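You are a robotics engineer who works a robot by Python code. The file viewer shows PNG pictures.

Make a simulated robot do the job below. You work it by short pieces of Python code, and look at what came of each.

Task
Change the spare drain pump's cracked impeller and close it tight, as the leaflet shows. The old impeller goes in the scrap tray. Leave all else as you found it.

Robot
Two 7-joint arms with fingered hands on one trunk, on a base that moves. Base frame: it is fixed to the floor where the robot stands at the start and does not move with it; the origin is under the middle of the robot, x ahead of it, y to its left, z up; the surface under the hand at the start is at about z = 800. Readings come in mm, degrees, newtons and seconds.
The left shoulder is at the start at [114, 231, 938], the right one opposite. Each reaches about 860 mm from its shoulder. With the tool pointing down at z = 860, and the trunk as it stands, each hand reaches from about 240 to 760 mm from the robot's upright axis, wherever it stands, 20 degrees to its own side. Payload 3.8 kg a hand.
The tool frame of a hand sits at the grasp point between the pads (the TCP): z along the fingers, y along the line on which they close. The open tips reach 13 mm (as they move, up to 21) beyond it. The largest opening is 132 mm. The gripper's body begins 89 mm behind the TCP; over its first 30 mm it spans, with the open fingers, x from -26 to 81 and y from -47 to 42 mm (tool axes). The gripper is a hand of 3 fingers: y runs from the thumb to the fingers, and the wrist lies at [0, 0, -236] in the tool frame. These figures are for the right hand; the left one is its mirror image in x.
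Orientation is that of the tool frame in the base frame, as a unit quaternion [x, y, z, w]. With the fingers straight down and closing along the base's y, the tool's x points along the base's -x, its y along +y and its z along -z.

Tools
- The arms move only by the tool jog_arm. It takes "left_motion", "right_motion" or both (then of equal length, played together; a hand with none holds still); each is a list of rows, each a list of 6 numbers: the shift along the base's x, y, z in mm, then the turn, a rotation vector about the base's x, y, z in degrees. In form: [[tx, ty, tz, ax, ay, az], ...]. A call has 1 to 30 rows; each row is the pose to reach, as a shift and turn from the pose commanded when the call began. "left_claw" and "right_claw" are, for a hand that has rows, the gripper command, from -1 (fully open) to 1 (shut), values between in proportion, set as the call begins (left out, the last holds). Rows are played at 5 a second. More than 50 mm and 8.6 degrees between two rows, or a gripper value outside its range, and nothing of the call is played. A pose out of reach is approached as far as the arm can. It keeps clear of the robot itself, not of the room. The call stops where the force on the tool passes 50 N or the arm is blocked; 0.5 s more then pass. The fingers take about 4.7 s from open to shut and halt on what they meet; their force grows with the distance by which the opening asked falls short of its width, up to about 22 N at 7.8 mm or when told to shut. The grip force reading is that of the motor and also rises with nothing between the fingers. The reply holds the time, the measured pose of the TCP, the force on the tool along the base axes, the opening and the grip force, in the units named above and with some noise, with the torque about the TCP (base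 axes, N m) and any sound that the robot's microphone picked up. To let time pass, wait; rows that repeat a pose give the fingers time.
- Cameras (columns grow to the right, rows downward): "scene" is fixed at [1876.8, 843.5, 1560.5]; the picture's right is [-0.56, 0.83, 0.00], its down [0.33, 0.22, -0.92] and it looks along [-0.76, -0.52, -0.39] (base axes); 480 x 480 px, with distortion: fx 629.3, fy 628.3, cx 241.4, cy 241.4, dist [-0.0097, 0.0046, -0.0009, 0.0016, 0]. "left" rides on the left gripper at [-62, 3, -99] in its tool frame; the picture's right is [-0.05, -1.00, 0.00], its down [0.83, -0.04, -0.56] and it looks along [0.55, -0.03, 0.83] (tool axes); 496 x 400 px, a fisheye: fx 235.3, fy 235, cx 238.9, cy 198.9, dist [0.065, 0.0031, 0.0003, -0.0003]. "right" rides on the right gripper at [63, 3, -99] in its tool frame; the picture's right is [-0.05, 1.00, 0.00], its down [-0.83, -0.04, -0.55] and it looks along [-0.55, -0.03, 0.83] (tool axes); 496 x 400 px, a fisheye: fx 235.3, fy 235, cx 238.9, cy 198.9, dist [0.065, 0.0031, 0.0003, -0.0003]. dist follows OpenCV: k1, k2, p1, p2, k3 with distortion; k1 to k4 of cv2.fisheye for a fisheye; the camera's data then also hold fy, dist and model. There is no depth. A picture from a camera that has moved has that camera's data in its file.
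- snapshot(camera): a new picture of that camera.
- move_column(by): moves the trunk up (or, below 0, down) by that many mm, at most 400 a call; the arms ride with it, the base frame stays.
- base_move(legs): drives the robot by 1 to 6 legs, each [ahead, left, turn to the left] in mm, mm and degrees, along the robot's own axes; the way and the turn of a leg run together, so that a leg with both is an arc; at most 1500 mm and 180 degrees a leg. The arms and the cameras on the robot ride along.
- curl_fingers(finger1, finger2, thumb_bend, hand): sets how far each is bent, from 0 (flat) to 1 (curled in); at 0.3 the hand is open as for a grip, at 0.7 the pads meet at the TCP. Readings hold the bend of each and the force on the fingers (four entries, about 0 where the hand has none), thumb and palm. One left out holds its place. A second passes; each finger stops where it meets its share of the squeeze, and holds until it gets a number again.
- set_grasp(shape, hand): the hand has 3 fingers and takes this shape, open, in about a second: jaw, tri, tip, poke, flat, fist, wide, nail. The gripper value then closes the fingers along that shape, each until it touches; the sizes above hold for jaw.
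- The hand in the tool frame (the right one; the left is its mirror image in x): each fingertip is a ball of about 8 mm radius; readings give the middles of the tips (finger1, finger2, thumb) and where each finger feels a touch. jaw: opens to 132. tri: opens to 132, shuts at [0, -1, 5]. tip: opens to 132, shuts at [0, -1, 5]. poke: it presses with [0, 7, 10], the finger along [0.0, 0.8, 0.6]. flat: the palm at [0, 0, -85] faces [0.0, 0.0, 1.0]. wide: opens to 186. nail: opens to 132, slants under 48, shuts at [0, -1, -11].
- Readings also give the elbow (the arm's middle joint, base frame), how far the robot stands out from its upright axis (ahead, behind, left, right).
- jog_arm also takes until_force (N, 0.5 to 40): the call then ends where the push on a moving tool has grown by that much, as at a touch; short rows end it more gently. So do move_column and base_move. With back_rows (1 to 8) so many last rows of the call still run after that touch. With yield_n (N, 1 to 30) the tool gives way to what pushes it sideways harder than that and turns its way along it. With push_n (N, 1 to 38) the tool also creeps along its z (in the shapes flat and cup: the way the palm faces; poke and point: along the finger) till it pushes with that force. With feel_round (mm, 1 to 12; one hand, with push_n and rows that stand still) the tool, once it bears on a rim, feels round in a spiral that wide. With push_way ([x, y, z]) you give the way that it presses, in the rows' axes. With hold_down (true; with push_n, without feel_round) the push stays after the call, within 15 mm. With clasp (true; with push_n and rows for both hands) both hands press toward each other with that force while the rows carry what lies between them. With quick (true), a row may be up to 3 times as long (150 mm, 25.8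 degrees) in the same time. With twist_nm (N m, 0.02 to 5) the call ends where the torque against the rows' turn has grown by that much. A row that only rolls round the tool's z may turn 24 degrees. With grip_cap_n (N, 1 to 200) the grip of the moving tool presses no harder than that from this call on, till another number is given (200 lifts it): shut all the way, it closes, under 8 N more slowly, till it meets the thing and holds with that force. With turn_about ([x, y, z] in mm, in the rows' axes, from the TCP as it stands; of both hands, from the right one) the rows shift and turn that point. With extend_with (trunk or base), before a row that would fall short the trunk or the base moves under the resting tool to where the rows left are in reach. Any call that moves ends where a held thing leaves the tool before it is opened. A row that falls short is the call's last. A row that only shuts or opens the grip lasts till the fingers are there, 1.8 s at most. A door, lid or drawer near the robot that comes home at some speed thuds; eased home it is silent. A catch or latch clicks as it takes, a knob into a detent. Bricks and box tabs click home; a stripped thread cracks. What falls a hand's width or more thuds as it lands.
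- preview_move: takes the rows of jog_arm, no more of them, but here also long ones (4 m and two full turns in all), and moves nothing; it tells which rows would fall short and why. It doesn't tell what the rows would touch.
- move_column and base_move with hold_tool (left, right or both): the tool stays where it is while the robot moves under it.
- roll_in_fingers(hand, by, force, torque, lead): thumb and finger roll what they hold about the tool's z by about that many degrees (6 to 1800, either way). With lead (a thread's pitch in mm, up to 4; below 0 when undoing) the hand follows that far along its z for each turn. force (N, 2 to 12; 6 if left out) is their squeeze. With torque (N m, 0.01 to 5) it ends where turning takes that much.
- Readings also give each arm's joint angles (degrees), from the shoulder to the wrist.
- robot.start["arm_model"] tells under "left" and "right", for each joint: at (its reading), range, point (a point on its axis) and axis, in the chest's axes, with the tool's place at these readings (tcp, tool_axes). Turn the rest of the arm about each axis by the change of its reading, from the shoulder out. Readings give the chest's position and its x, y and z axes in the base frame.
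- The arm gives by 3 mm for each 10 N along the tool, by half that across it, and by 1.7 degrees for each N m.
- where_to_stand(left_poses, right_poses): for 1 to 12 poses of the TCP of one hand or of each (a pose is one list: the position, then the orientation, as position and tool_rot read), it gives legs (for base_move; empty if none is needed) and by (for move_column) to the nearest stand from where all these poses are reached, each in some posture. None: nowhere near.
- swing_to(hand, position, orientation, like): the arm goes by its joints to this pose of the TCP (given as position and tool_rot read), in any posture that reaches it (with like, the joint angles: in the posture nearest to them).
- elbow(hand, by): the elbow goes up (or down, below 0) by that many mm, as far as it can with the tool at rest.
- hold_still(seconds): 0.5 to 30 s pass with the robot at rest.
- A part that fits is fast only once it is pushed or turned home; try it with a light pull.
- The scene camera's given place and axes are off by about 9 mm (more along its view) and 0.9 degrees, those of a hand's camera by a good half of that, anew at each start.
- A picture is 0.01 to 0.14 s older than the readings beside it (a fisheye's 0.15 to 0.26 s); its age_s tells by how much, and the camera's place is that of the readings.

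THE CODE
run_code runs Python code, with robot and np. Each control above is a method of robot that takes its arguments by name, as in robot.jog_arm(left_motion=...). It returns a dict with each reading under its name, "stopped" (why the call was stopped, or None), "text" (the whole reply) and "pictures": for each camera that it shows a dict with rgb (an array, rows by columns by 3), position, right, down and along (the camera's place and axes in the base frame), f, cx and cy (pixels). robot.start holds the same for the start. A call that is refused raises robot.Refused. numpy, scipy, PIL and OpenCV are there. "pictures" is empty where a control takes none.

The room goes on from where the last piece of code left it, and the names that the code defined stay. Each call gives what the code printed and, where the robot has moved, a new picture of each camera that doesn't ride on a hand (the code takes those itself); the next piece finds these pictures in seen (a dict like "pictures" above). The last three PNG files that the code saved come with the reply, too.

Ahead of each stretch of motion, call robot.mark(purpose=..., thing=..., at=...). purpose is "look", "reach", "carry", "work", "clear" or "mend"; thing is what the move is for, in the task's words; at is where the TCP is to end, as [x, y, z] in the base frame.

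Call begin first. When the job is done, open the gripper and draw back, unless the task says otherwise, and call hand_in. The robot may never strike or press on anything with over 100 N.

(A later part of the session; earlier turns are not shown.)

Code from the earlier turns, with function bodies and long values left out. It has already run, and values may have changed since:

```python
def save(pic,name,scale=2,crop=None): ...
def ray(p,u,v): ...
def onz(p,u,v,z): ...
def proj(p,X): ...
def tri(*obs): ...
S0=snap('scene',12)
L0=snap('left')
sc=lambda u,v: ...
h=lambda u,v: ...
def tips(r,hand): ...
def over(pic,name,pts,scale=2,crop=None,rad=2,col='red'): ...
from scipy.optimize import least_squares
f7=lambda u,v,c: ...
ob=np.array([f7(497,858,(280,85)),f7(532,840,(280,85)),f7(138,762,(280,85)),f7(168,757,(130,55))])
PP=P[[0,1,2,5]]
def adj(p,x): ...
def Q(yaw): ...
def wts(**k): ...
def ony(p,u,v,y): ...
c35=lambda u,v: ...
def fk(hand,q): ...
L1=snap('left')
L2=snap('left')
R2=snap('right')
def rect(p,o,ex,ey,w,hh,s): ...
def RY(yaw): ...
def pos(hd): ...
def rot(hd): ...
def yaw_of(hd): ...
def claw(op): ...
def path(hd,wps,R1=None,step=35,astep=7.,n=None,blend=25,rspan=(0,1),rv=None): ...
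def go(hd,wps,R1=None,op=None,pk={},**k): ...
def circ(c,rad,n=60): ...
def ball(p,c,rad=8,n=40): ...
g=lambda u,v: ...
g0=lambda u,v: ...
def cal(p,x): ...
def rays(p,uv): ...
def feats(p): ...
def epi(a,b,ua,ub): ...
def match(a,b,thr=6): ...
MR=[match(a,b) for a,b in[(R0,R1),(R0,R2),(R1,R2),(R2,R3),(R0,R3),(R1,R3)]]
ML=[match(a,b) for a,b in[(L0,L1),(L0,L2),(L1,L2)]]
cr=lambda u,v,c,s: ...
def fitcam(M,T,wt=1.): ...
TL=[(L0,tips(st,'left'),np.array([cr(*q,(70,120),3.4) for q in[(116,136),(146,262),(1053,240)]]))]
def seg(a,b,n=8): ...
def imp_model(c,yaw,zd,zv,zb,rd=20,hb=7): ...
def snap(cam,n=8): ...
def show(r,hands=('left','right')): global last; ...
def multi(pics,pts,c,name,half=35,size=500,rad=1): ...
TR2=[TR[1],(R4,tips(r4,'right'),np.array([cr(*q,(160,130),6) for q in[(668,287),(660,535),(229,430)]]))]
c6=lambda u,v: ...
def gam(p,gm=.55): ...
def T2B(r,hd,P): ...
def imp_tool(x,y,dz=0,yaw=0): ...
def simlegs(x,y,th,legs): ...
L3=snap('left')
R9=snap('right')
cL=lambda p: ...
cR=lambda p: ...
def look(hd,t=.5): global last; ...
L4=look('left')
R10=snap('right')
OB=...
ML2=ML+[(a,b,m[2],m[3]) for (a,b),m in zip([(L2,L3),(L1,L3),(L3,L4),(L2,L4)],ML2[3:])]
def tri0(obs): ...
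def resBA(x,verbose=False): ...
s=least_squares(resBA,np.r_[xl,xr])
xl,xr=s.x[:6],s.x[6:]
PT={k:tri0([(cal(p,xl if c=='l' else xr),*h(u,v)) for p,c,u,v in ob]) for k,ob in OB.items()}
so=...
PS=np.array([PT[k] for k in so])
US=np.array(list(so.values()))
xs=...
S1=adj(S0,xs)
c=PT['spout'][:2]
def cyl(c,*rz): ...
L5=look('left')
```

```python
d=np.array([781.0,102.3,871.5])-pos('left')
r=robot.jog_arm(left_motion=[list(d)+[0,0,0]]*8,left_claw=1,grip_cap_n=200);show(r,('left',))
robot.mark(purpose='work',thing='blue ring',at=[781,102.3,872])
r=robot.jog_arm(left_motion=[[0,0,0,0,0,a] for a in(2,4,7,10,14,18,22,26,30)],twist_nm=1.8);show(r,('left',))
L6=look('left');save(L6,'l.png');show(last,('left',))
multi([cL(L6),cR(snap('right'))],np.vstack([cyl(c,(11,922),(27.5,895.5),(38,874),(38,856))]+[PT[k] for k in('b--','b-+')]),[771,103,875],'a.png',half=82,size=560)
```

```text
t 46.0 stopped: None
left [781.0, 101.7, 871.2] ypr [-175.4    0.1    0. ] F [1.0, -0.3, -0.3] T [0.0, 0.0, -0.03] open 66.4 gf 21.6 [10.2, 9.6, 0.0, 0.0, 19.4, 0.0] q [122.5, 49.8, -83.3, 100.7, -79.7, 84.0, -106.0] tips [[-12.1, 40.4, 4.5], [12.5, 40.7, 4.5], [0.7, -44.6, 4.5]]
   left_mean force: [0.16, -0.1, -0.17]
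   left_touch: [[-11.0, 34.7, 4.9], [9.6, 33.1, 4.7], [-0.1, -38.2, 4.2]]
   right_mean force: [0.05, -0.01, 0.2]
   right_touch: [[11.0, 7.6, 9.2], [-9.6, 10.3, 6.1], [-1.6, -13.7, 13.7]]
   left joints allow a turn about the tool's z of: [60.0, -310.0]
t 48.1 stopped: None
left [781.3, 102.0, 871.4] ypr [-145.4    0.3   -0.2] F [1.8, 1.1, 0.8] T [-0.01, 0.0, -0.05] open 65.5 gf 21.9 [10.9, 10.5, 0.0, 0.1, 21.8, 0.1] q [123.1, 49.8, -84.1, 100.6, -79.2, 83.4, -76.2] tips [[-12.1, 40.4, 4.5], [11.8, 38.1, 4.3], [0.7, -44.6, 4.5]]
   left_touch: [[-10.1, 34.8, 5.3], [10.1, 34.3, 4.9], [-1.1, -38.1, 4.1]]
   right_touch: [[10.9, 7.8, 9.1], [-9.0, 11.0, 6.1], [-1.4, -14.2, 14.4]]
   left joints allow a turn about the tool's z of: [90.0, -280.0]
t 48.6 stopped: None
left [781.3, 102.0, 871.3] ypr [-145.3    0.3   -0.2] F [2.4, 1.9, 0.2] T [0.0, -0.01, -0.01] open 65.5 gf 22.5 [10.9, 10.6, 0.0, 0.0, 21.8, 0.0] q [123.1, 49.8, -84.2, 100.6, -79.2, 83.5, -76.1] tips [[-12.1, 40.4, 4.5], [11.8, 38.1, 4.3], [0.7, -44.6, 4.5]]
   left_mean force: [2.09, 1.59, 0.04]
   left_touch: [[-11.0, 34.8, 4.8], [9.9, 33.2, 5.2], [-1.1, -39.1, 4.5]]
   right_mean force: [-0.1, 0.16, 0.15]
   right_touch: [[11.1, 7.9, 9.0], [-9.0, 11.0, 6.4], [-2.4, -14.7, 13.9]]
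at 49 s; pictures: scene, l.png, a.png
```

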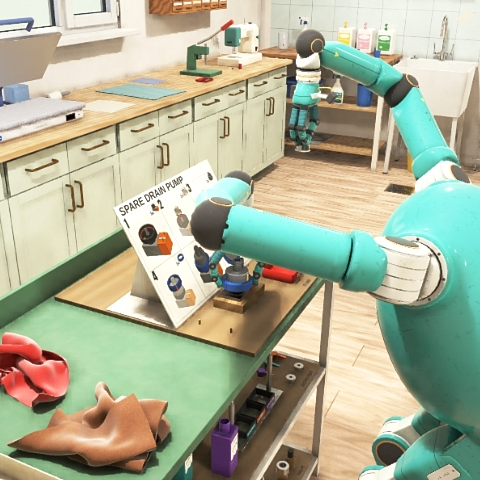

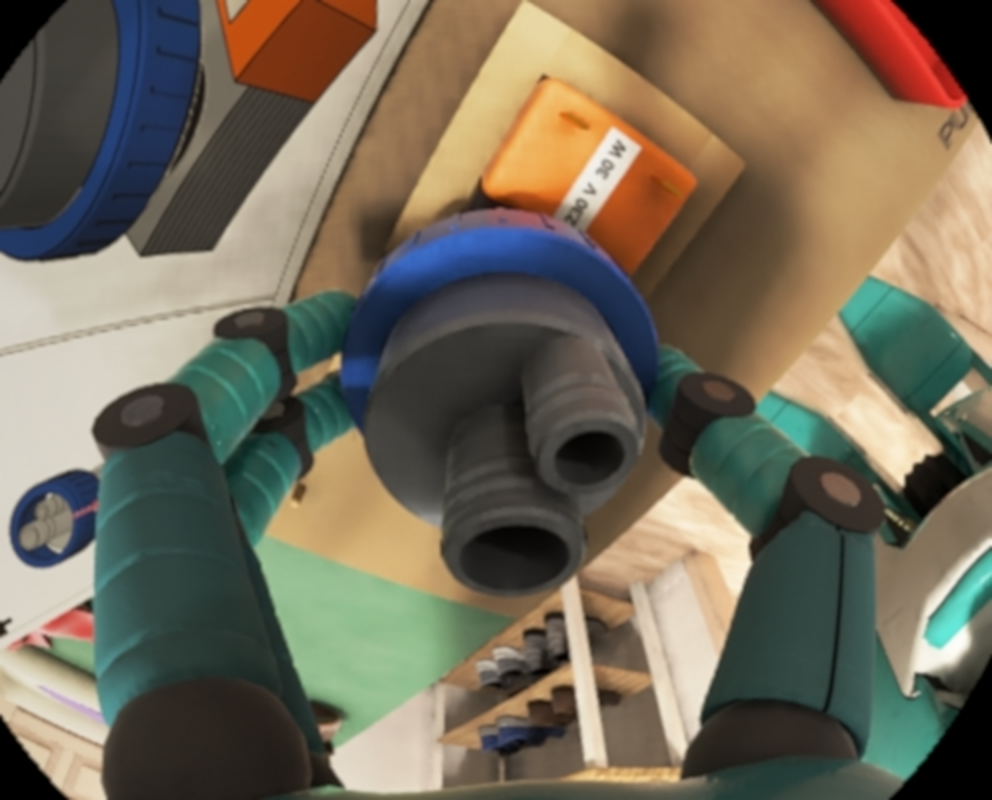

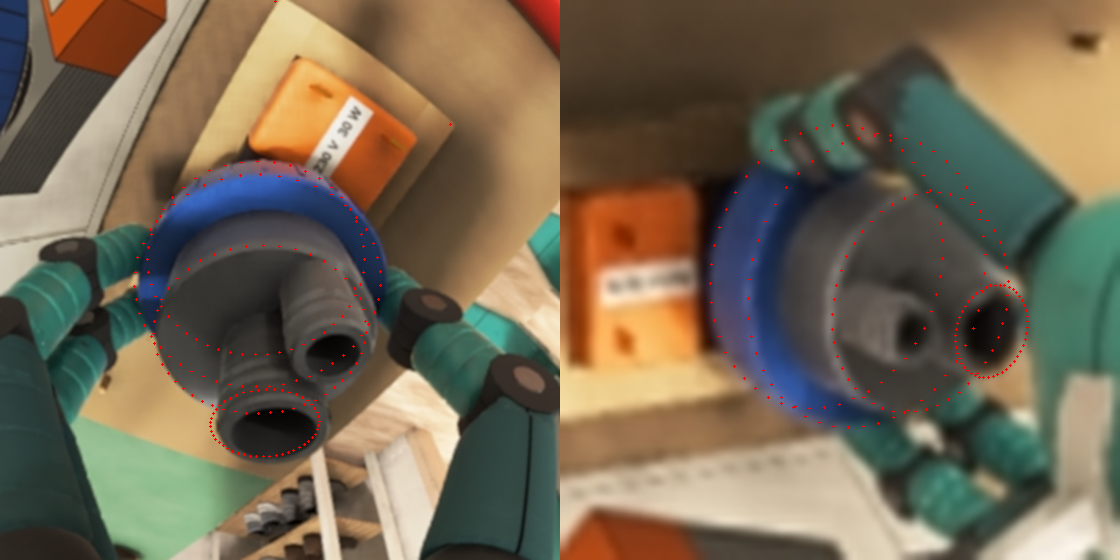

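```python
def brief(r,hd='left'):
    global last;last=r
    print(r['clock'],r['stopped'],r[hd+'_position'],'yaw',round(yaw_of(hd),1),'F',r[hd+'_contact_force'],r.get(hd+'_mean force'),'T',r[hd+'_wrist_torque'],'op',r[hd+'_opening'],'gf',r[hd+'_finger_force'],'j7',r[hd+'_joint angles'][6],[l for l in r['text'].split('\n') if 'sound' in l or 'heard' in l or 'click' in l])
def turn(hd,deg,dz=0,dxy=(0,0),step=12,**k):
    n=int(np.ceil(abs(deg)/step));f=np.arange(1,n+1)/n
    r=robot.jog_arm(**{hd+'_motion':[[dxy[0]*t,dxy[1]*t,dz*t,0,0,deg*t] for t in f]},**k);brief(r,hd);return r
r=turn('left',110,1.8,twist_nm=.6)
L7=snap('left');save(L7,'l.png');L7['r']=r
```

```text
51.2 None [779.7, 102.5, 872.8] yaw -35.2 F [-1.4, 4.0, 0.0] None T [-0.03, 0.04, -0.06] op 65.5 gf 22.1 j7 32.9 []
at 51 s; pictures: scene, l.png
```

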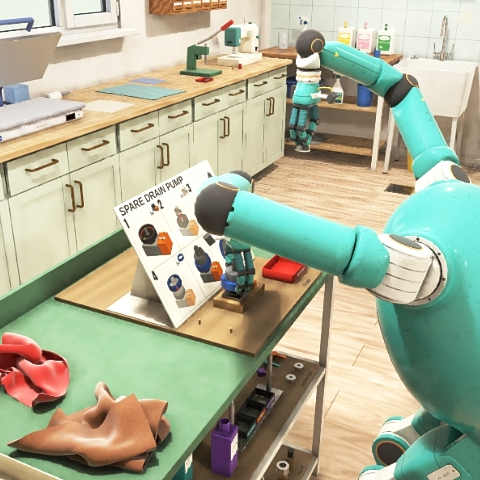

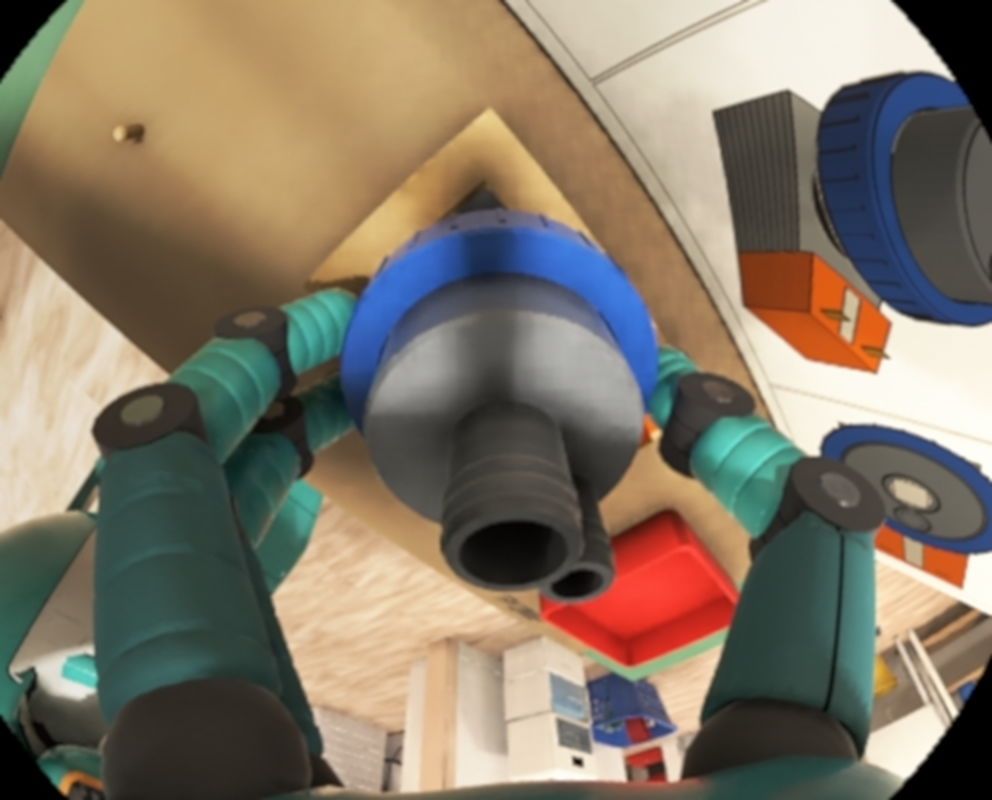

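```python
r=turn('left',130,2.6,twist_nm=.6)
L8=look('left');brief(last);save(L8,'l.png')
multi([cL(L8),adj(snap('scene'),xs)],cyl(c,(11,922),(27.5,895.5),(38,877),(38,859)),[781,103,885],'a.png',half=62,size=560)
```

```text
53.9 None [780.2, 101.0, 873.9] yaw 95.1 F [-3.0, -0.3, -6.0] None T [0.02, -0.03, -0.04] op 65.5 gf 22.7 j7 159.8 []
54.4 None [780.2, 101.0, 873.9] yaw 95.1 F [-2.6, -0.4, -5.8] [-2.19, -0.58, -6.03] T [0.01, -0.02, 0.02] op 65.5 gf 22.7 j7 159.8 []
at 54 s; pictures: scene, l.png, a.png
```

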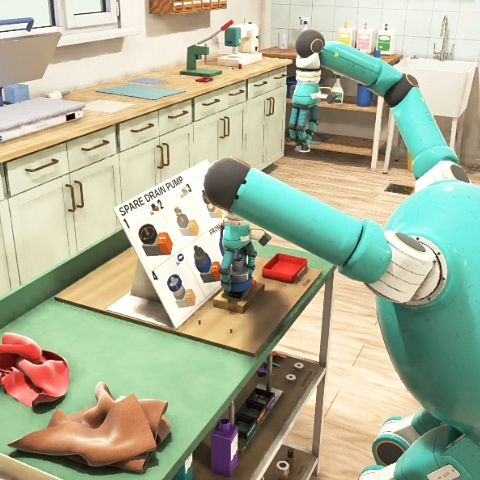

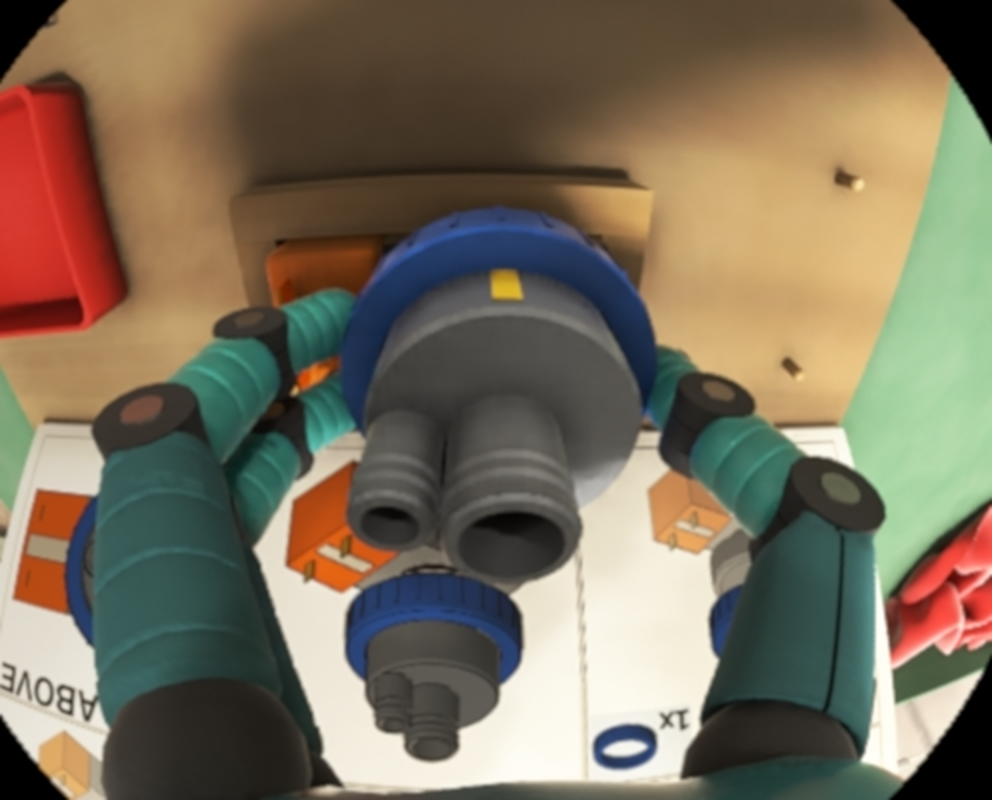

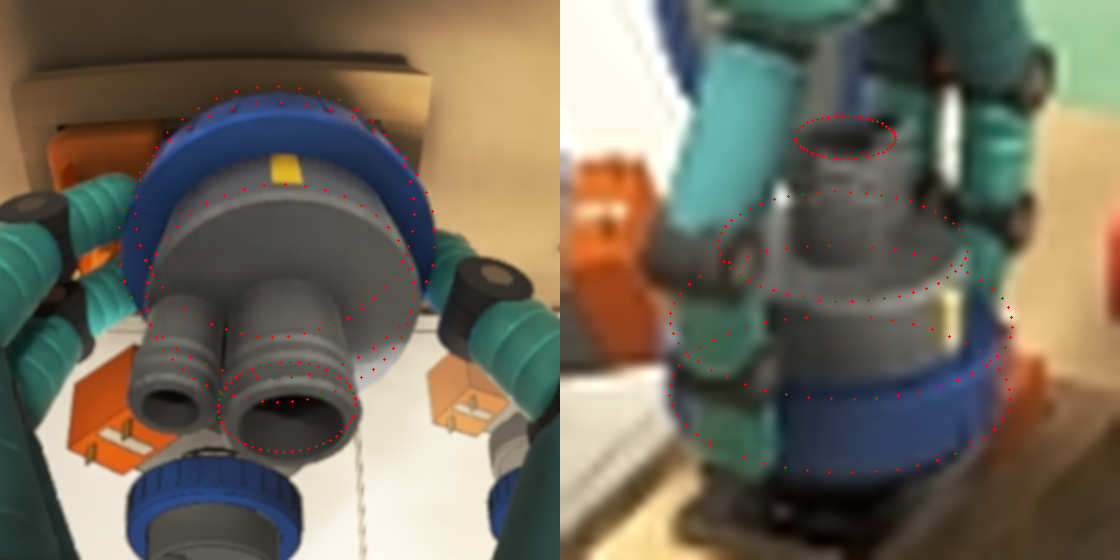

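```python
c=np.array([780.4,101.8])
def rewind(deg,z,op=91):
    n=int(np.ceil(abs(deg)/22));f=np.arange(1,n+1)/n
    r=robot.jog_arm(left_motion=[[0,0,z,0,0,0]]*5+[[0,0,z,0,0,deg*t] for t in f],left_claw=claw(op));brief(r);return r
def regrip(z,n=7):
    d=np.r_[c,z]-pos('left')
    r=robot.jog_arm(left_motion=[list(d)+[0,0,0]]*n,left_claw=1);brief(r);return r
r=rewind(-300,-1.7)
r=regrip(874)
r=turn('left',150,2.3,twist_nm=.6,step=15)
```

```text
58.7 None [781.6, 101.2, 875.1] yaw 154.6 F [0.3, 0.1, -0.2] None T [0.01, -0.01, 0.01] op 89.7 gf 0.0 j7 -135.9 []
60.5 None [780.8, 102.6, 872.6] yaw 154.7 F [-0.5, 1.1, 0.6] [-0.11, -0.33, -0.08] T [-0.05, 0.0, -0.02] op 66.1 gf 22.3 j7 -135.5 []
63.0 None [779.9, 101.8, 874.5] yaw -54.9 F [3.0, -0.6, 0.3] None T [0.07, -0.13, -0.05] op 66.0 gf 22.1 j7 13.6 []
at 63 s; pictures: scene
```

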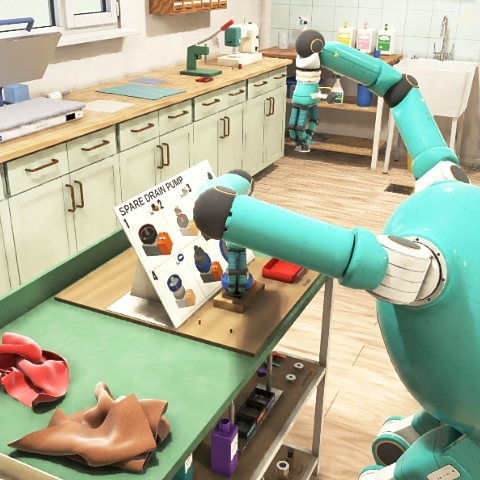

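```python
r=turn('left',145,2.8,twist_nm=.6,step=15)
L9=look('left');brief(last)
multi([cL(L9),adj(snap('scene'),xs)],cyl(c,(11,922),(27.5,895.5),(38,880),(38,862)),[781,103,885],'a.png',half=62,size=560)
```

```text
65.3 None [778.4, 102.8, 877.0] yaw 90.0 F [-1.5, 1.3, -5.4] None T [0.02, 0.08, -0.01] op 66.1 gf 21.8 j7 155.1 []
65.8 None [778.4, 102.8, 877.1] yaw 89.8 F [-1.6, 2.4, -5.2] [-0.99, 1.88, -4.72] T [0.01, 0.11, -0.02] op 66.1 gf 21.7 j7 155.1 []
at 66 s; pictures: scene, a.png
```

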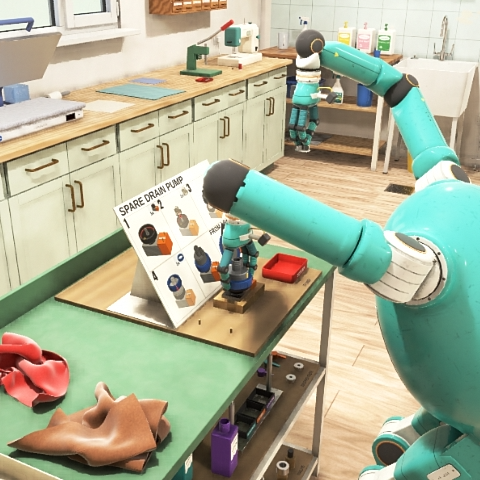

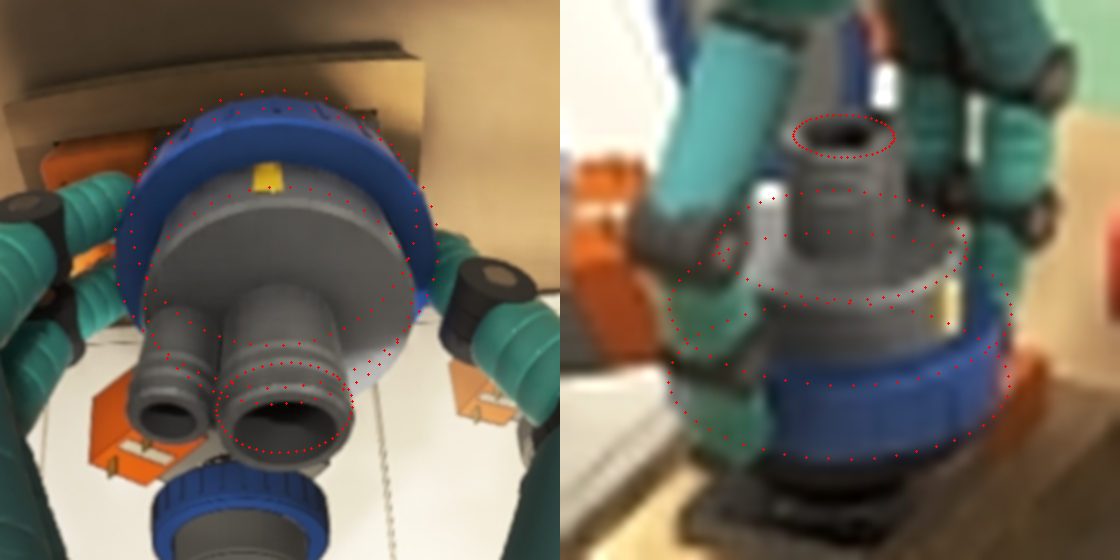

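```python
r=rewind(-295,-1.4)
r=regrip(877.5)
r=turn('left',150,3.2,twist_nm=.6,step=15)
L10=look('left');brief(last)
multi([cL(L10),adj(snap('scene'),xs)],cyl(c,(11,922),(27.5,895.5),(38,882),(38,864)),[781,103,885],'a.png',half=62,size=560)
```

```text
70.1 None [778.5, 102.3, 877.2] yaw 154.3 F [0.2, -0.7, -0.6] None T [0.0, -0.01, -0.02] op 88.7 gf 0.0 j7 -135.8 []
71.9 None [782.7, 100.7, 876.9] yaw 154.6 F [-0.3, 0.1, -0.5] [-0.08, -0.41, 0.05] T [-0.01, -0.01, 0.01] op 66.2 gf 21.9 j7 -135.8 []
74.4 None [780.3, 102.8, 880.5] yaw -55.1 F [-3.5, 1.9, -1.9] None T [0.05, -0.04, -0.04] op 66.1 gf 22.4 j7 13.0 []
74.9 None [780.3, 102.8, 880.5] yaw -55.1 F [-4.1, 1.9, -2.7] [-3.7, 2.72, -2.95] T [0.06, -0.02, -0.05] op 66.1 gf 22.0 j7 13.0 []
at 75 s; pictures: scene, a.png
```

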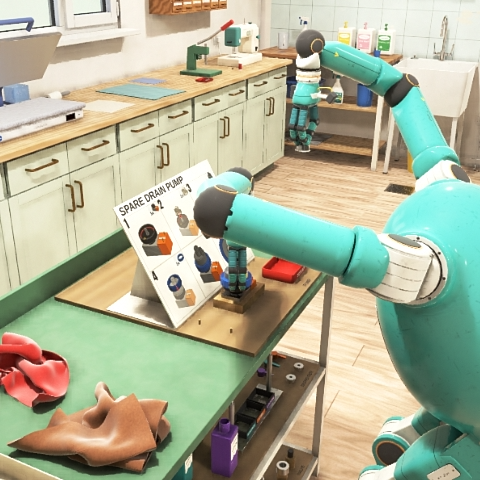

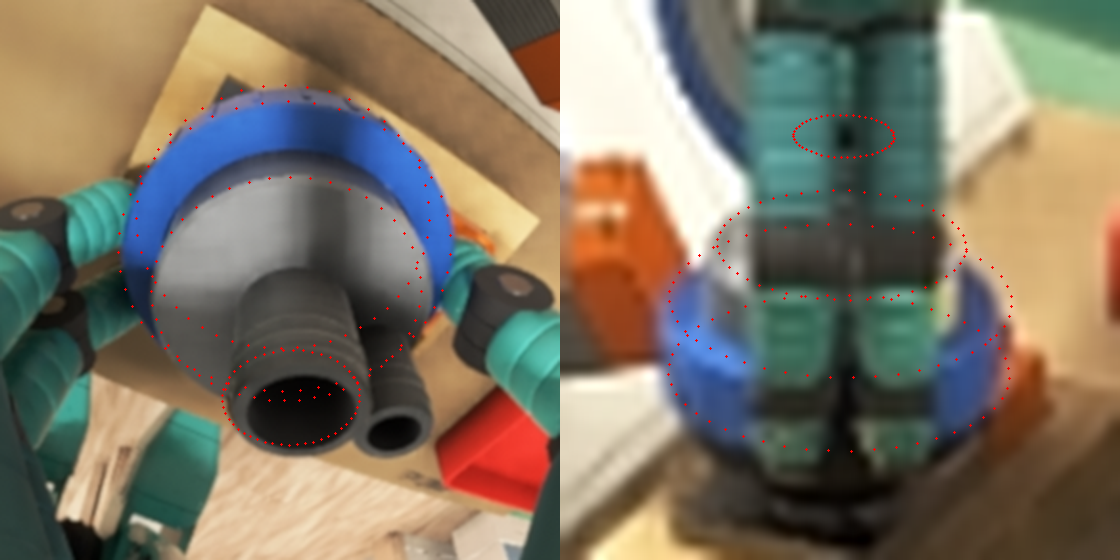

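```python
r=turn('left',45,2.0,dxy=(-1.0,.7),twist_nm=.6,step=11)
L11=look('left');brief(last)
multi([cL(L11),adj(snap('scene'),xs)],cyl(c,(11,922),(27.5,895.5),(38,884),(38,866)),[781,103,885],'a.png',half=62,size=560)
```

```text
76.3 None [779.6, 100.0, 881.6] yaw -10.3 F [0.5, 0.3, -0.7] None T [0.0, 0.0, -0.01] op 66.1 gf 21.9 j7 57.2 []
76.8 None [779.5, 100.1, 881.9] yaw -10.4 F [0.2, -0.7, 1.4] [-0.25, -0.22, -0.44] T [0.01, 0.0, 0.0] op 66.1 gf 21.8 j7 57.0 []
at 77 s; pictures: scene, a.png
```

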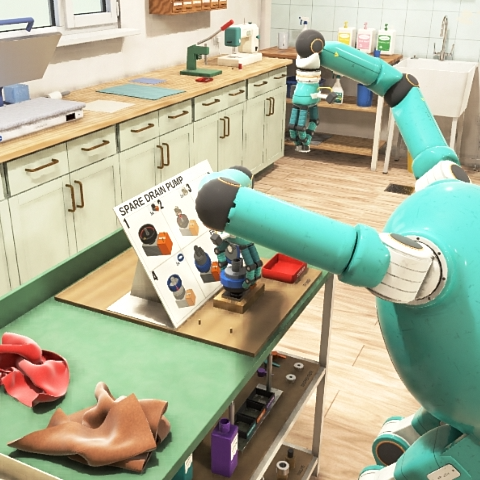

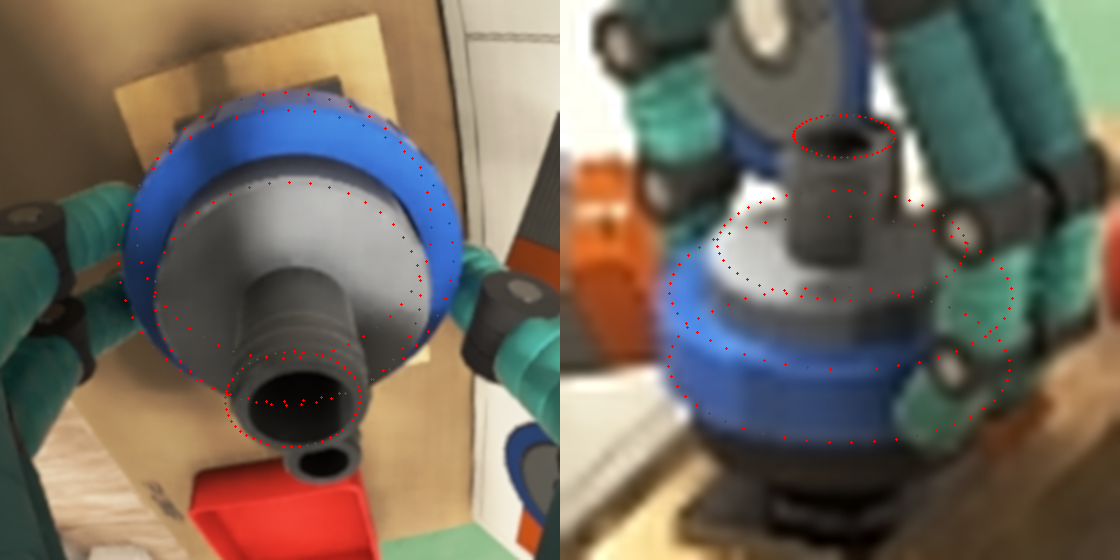

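```python
ring_off=dict(last)
robot.mark(purpose='carry',thing='blue ring',at=[858,196,826])
r=robot.jog_arm(left_motion=[[0,1,z,0,0,0] for z in(3,7,11,16,21,26,31,36)],until_force=6);brief(r)
L12=snap('left');S3=adj(snap('scene'),xs)
multi([cL(L12),S3],cyl(c,(11,922),(27.5,895.5)),[781,103,885],'a.png',half=62,size=560)
```

```text
78.9 None [781.2, 104.4, 919.8] yaw -10.4 F [0.3, 0.5, -0.6] None T [0.01, -0.02, -0.02] op 66.1 gf 21.9 j7 55.7 []
at 79 s; pictures: scene, a.png
```

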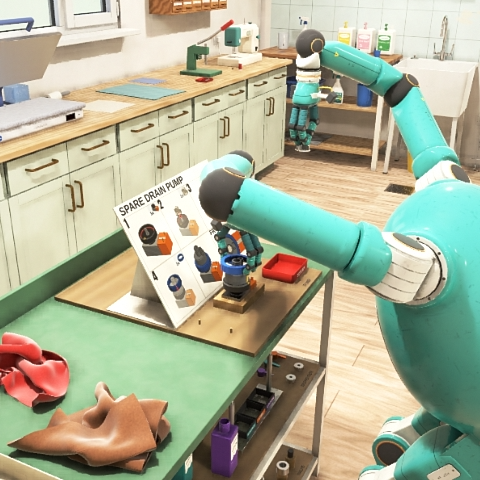

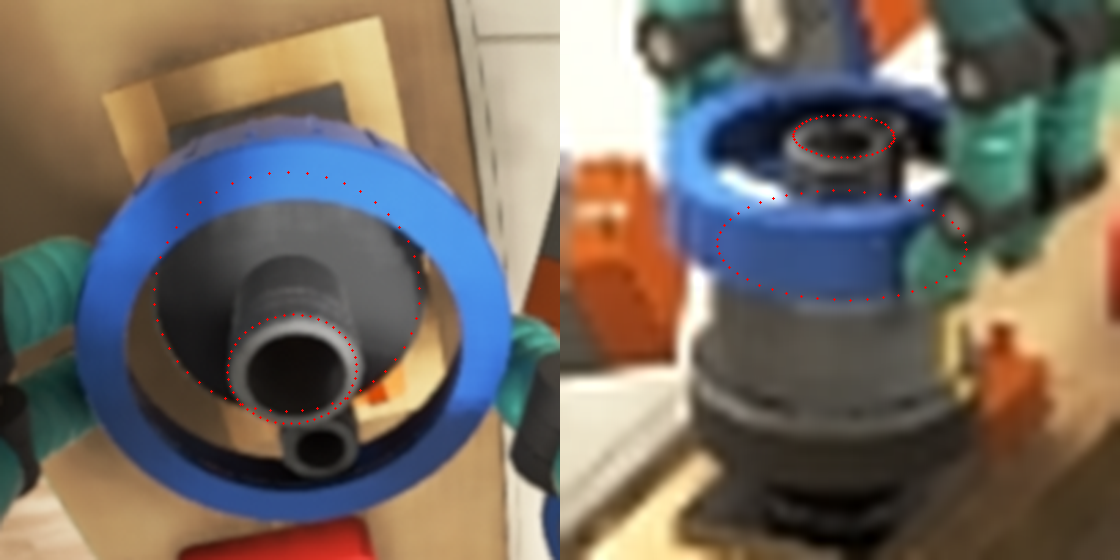

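```python
r=go('left',[[781,103,965],[858,196,955],[858,196,838]],None,pk=dict(step=28,blend=22))
r=robot.jog_arm(left_motion=[[0,0,-2.*i,0,0,0] for i in range(1,11)],until_force=3);brief(r)
L13=snap('left');save(L13,'l.png');ring_down=dict(r)
```

```text
t 81.4 stopped: None
left [856.9, 194.2, 836.3] ypr [-10.6   0.1  -0. ] F [-0.1, 0.0, -0.5] T [0.02, -0.01, -0.02] open 66.1 gf 22.1 [11.2, 11.2, 0.0, 0.1, 22.1, 0.0] q [126.4, 67.9, -96.7, 126.7, -82.6, 71.7, 65.2] tips [[-11.4, 40.9, 4.6], [12.6, 40.8, 5.1], [-0.4, -43.6, 4.9]]
   left_touch: [[-9.7, 36.0, 4.5], [8.4, 35.1, 4.2], [-0.4, -37.2, 4.0]]
   right_touch: [[12.1, 8.5, 9.0], [-9.8, 10.9, 5.9], [-1.7, -13.5, 13.9]]
   left joints allow a turn about the tool's z of: [230.0, -110.0]
83.3 stopped in row 7 (left hand): the force on the tool changed by as much as was asked; the commanded pose now lies on the row's line, as far along as the tool got [858.1, 193.9, 826.7] yaw -10.6 F [0.1, -1.2, 0.4] None T [0.04, 0.0, -0.03] op 66.1 gf 21.7 j7 65.6 []
at 83 s; pictures: scene, l.png
```

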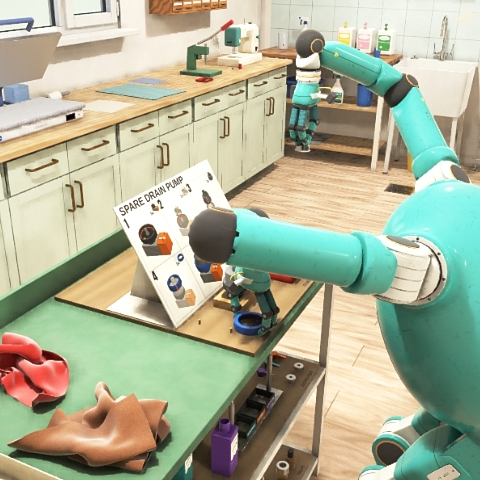

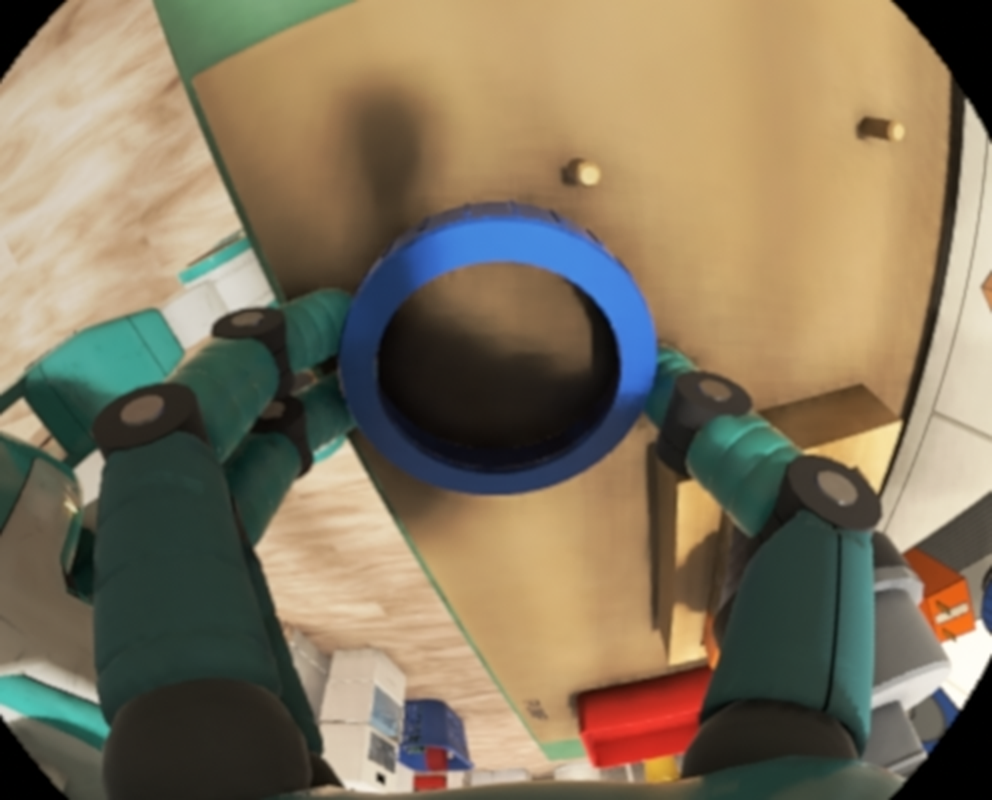

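```python
def release_go(hd,op,wps,R1=None,wait=4,pk={},**k):
    rows=[[0]*6]*wait+path(hd,wps,R1,**pk)
    r=robot.jog_arm(**{hd+'_motion':rows,hd+'_claw':claw(op)},**k);brief(r,hd);return r
robot.mark(purpose='clear',thing='blue ring',at=[858,194,860])
r=release_go('left',86,[pos('left')+[0,0,34]],wait=5,pk=dict(step=17))
L14=snap('left');L14['r']=r
robot.mark(purpose='reach',thing='pump cover',at=[780.4,101.8,889])
r=go('left',[[850,186,965],[780.4,101.8,965],[780.4,101.8,920]],RY(98),op=72,pk=dict(blend=35,n=19,rspan=(0,.85)))
L15=look('left');brief(last)
multi([cL(L15),cL(L14)],np.vstack([cyl(c,(11,922),(27.5,895.5),(32,870)),cyl([858,193],(38,828.5),(28.5,828.5))]),[800,130,865],'a.png',half=95,size=560)
multi([cL(L15)],cyl(c,(11,922),(27.5,895.5)),[781,103,885],'b.png',half=50,size=800)
```

```text
86.2 None [855.5, 195.0, 861.3] yaw -10.4 F [0.8, -0.5, -0.5] None T [0.0, -0.03, 0.02] op 86.9 gf 0.0 j7 64.1 []
t 90.5 stopped: None
left [782.0, 100.8, 919.9] ypr [98.2 -0.2  0.2] F [-0.4, -0.2, 1.1] T [-0.02, 0.0, 0.0] open 71.2 gf 0.0 [0.0, 0.1, 0.0, 0.0, 0.1, 0.0] q [141.6, 50.6, -102.1, 99.0, -63.9, 74.5, 161.1] tips [[-12.4, 43.0, 5.0], [12.7, 43.9, 4.8], [0.1, -45.4, 4.1]]
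   right_touch: [[11.0, 8.1, 8.8], [-9.7, 11.0, 6.4], [-1.6, -13.7, 14.4]]
   left joints allow a turn about the tool's z of: [340.0, -40.0]
91.0 None [782.0, 100.8, 919.8] yaw 98.2 F [0.0, -0.2, -0.2] [-0.25, -0.06, -0.08] T [-0.01, -0.02, 0.0] op 71.2 gf 0.0 j7 161.1 []
at 91 s; pictures: scene, a.png, b.png
```

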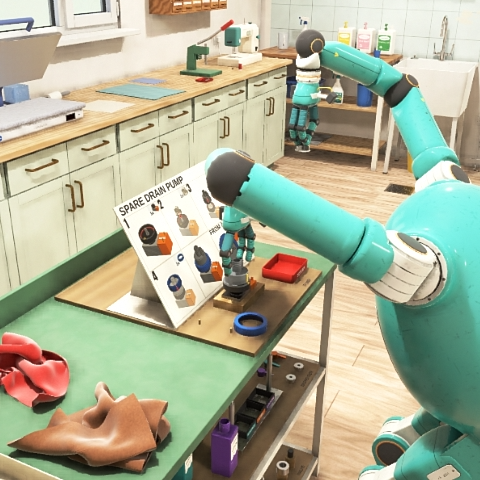

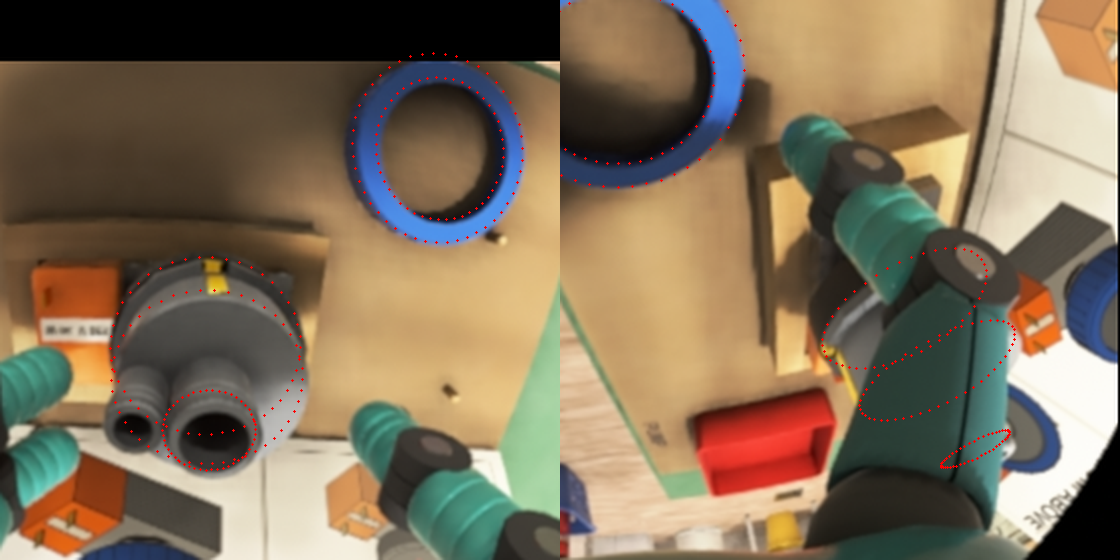

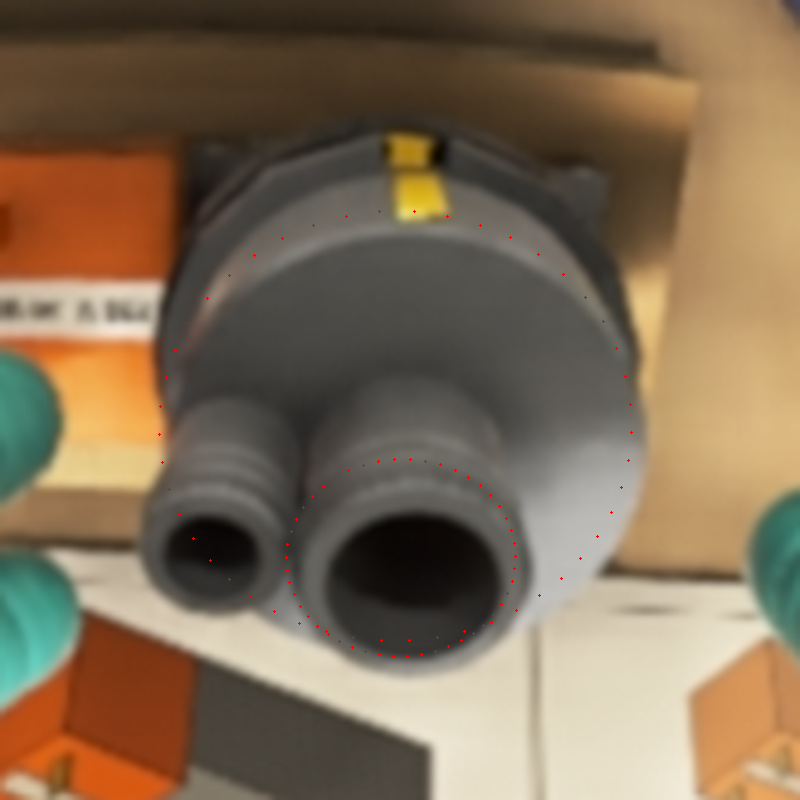

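```python
r=go('left',[[781.5,100.2,890]],RY(98),pk=dict(step=12))
r=robot.jog_arm(left_motion=[[0]*6]*7,left_claw=1);show(r,('left',))
L16=look('left');brief(last);cover_seat=dict(last)
multi([cL(L16)],cyl([781.5,100.2],(11,922),(27.5,895.5)),[781,103,885],'b.png',half=55,size=800)
```

```text
t 92.1 stopped: None
left [781.9, 101.7, 889.4] ypr [98.2 -0.2  0.2] F [0.0, -0.4, -1.0] T [0.02, -0.02, 0.0] open 71.2 gf 0.1 [0.0, 0.1, 0.1, 0.1, 0.0, 0.1] q [139.2, 49.7, -103.3, 100.0, -66.5, 71.5, 162.3] tips [[-12.4, 43.0, 5.0], [12.7, 43.9, 4.8], [0.1, -45.4, 4.1]]
   right_touch: [[11.2, 7.3, 9.2], [-9.5, 11.2, 5.2], [-1.5, -14.0, 13.6]]
   left joints allow a turn about the tool's z of: [340.0, -10.0]
t 94.6 stopped: None
left [781.8, 101.7, 889.4] ypr [98.2 -0.2  0.2] F [0.2, -0.2, 0.2] T [-0.03, 0.0, -0.01] open 47.6 gf 21.9 [11.2, 10.1, 0.0, 0.1, 20.6, 0.0] q [139.2, 49.8, -103.3, 100.0, -66.5, 71.5, 162.3] tips [[-12.4, 32.3, 5.6], [12.4, 31.6, 4.4], [-0.4, -32.1, 4.7]]
   left_mean force: [0.02, -0.08, -0.18]
   left_touch: [[-10.6, 27.4, 5.0], [8.7, 27.1, 4.8], [-0.8, -27.2, 3.9]]
   right_mean force: [-0.12, -0.05, -0.1]
   right_touch: [[10.9, 8.3, 9.0], [-8.1, 10.5, 5.5], [-2.2, -13.6, 13.6]]
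   left joints allow a turn about the tool's z of: [340.0, -10.0]
95.1 None [781.8, 101.7, 889.5] yaw 98.2 F [-0.4, -0.6, 0.6] [0.16, 0.26, -0.23] T [0.0, 0.04, 0.0] op 47.6 gf 22.1 j7 162.3 []
at 95 s; pictures: scene, b.png
```

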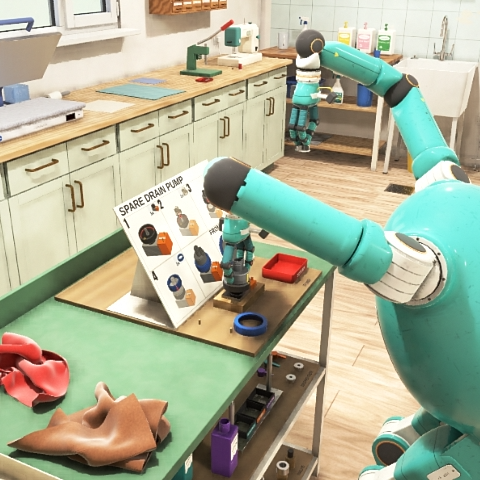

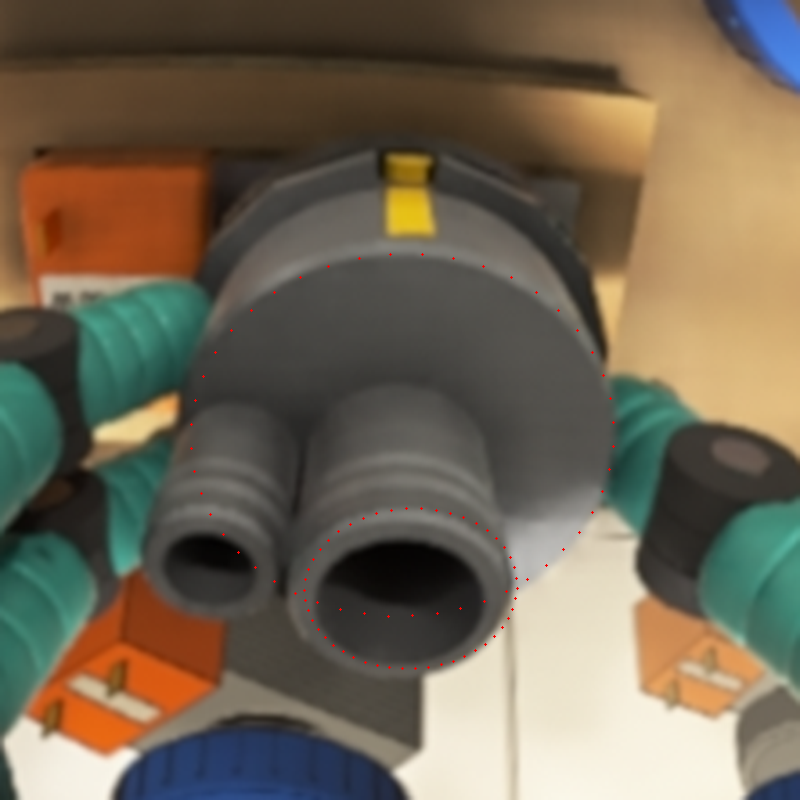

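```python
robot.mark(purpose='carry',thing='pump cover',at=[750,186,833])
r=robot.jog_arm(left_motion=[[0,-.5,z,0,0,0] for z in(2,5,9,14,19,24,29,34,39,44,49,54)],until_force=18);brief(r)
L17=snap('left');S4=adj(snap('scene'),xs);R11=snap('right')
multi([cR(R11),S4],[],[781,103,885],'a.png',half=55,size=560)
print(robot.preview_move(left_motion=[[-30,85,0,0,0,-8],[-30,85,-112,0,0,-8]])['text'])
```

```text
97.9 None [781.6, 100.6, 943.9] yaw 98.2 F [-0.5, 0.1, -0.2] None T [-0.02, -0.02, 0.01] op 47.6 gf 22.3 j7 160.1 []
every row is in reach
left fingertips at the last pose, as now bent (base frame): [[718.0, 197.0, 826.0], [719.0, 173.0, 827.0], [783.0, 185.0, 827.0]]
at 98 s; pictures: scene, a.png
```

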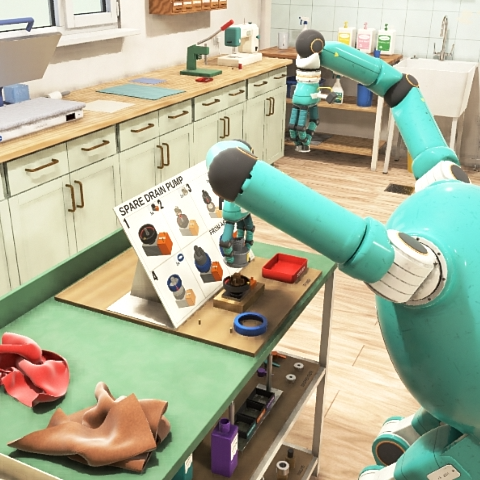

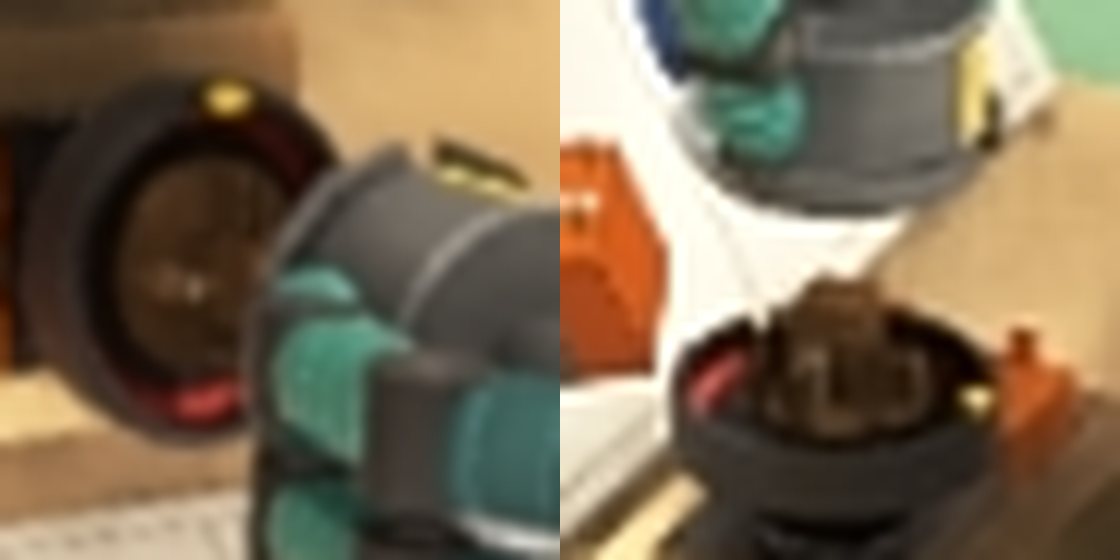

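```python
r=go('left',[[750,186,945],[750,186,852]],RY(90),pk=dict(step=28,blend=25))
r=robot.jog_arm(left_motion=[[0,0,-2.*i,0,0,0] for i in range(1,15)],until_force=3);brief(r)
L18=snap('left');save(L18,'l.png');cover_down=dict(r)
S5=adj(snap('scene'),xs);R12=snap('right')
multi([gam(cR(R12)),gam(S5)],[],[781,103,875],'a.png',half=45,size=560)
```

```text
t 99.9 stopped: None
left [751.3, 184.2, 850.4] ypr [89.9 -0.1  0.1] F [-0.9, -0.5, -0.7] T [0.0, 0.0, -0.04] open 47.6 gf 22.1 [11.1, 10.0, 0.1, 0.1, 20.6, 0.0] q [141.7, 47.0, -107.0, 117.0, -71.9, 61.8, 172.3] tips [[-12.4, 32.3, 5.6], [12.4, 31.6, 4.4], [-0.4, -32.1, 4.7]]
   left_touch: [[-11.1, 28.0, 5.1], [9.3, 26.3, 5.3], [-1.1, -27.2, 3.8]]
   right_touch: [[11.3, 7.5, 9.0], [-8.9, 10.4, 5.9], [-1.8, -13.8, 14.1]]
   left joints allow a turn about the tool's z of: [350.0, 0.0]
102.1 stopped in row 9 (left hand): the force on the tool changed by as much as was asked; the commanded pose now lies on the row's line, as far along as the tool got [749.7, 184.7, 838.7] yaw 90.0 F [0.5, -0.4, 0.3] None T [0.01, 0.04, -0.03] op 47.7 gf 22.2 j7 172.1 []
at 102 s; pictures: scene, l.png, a.png
```

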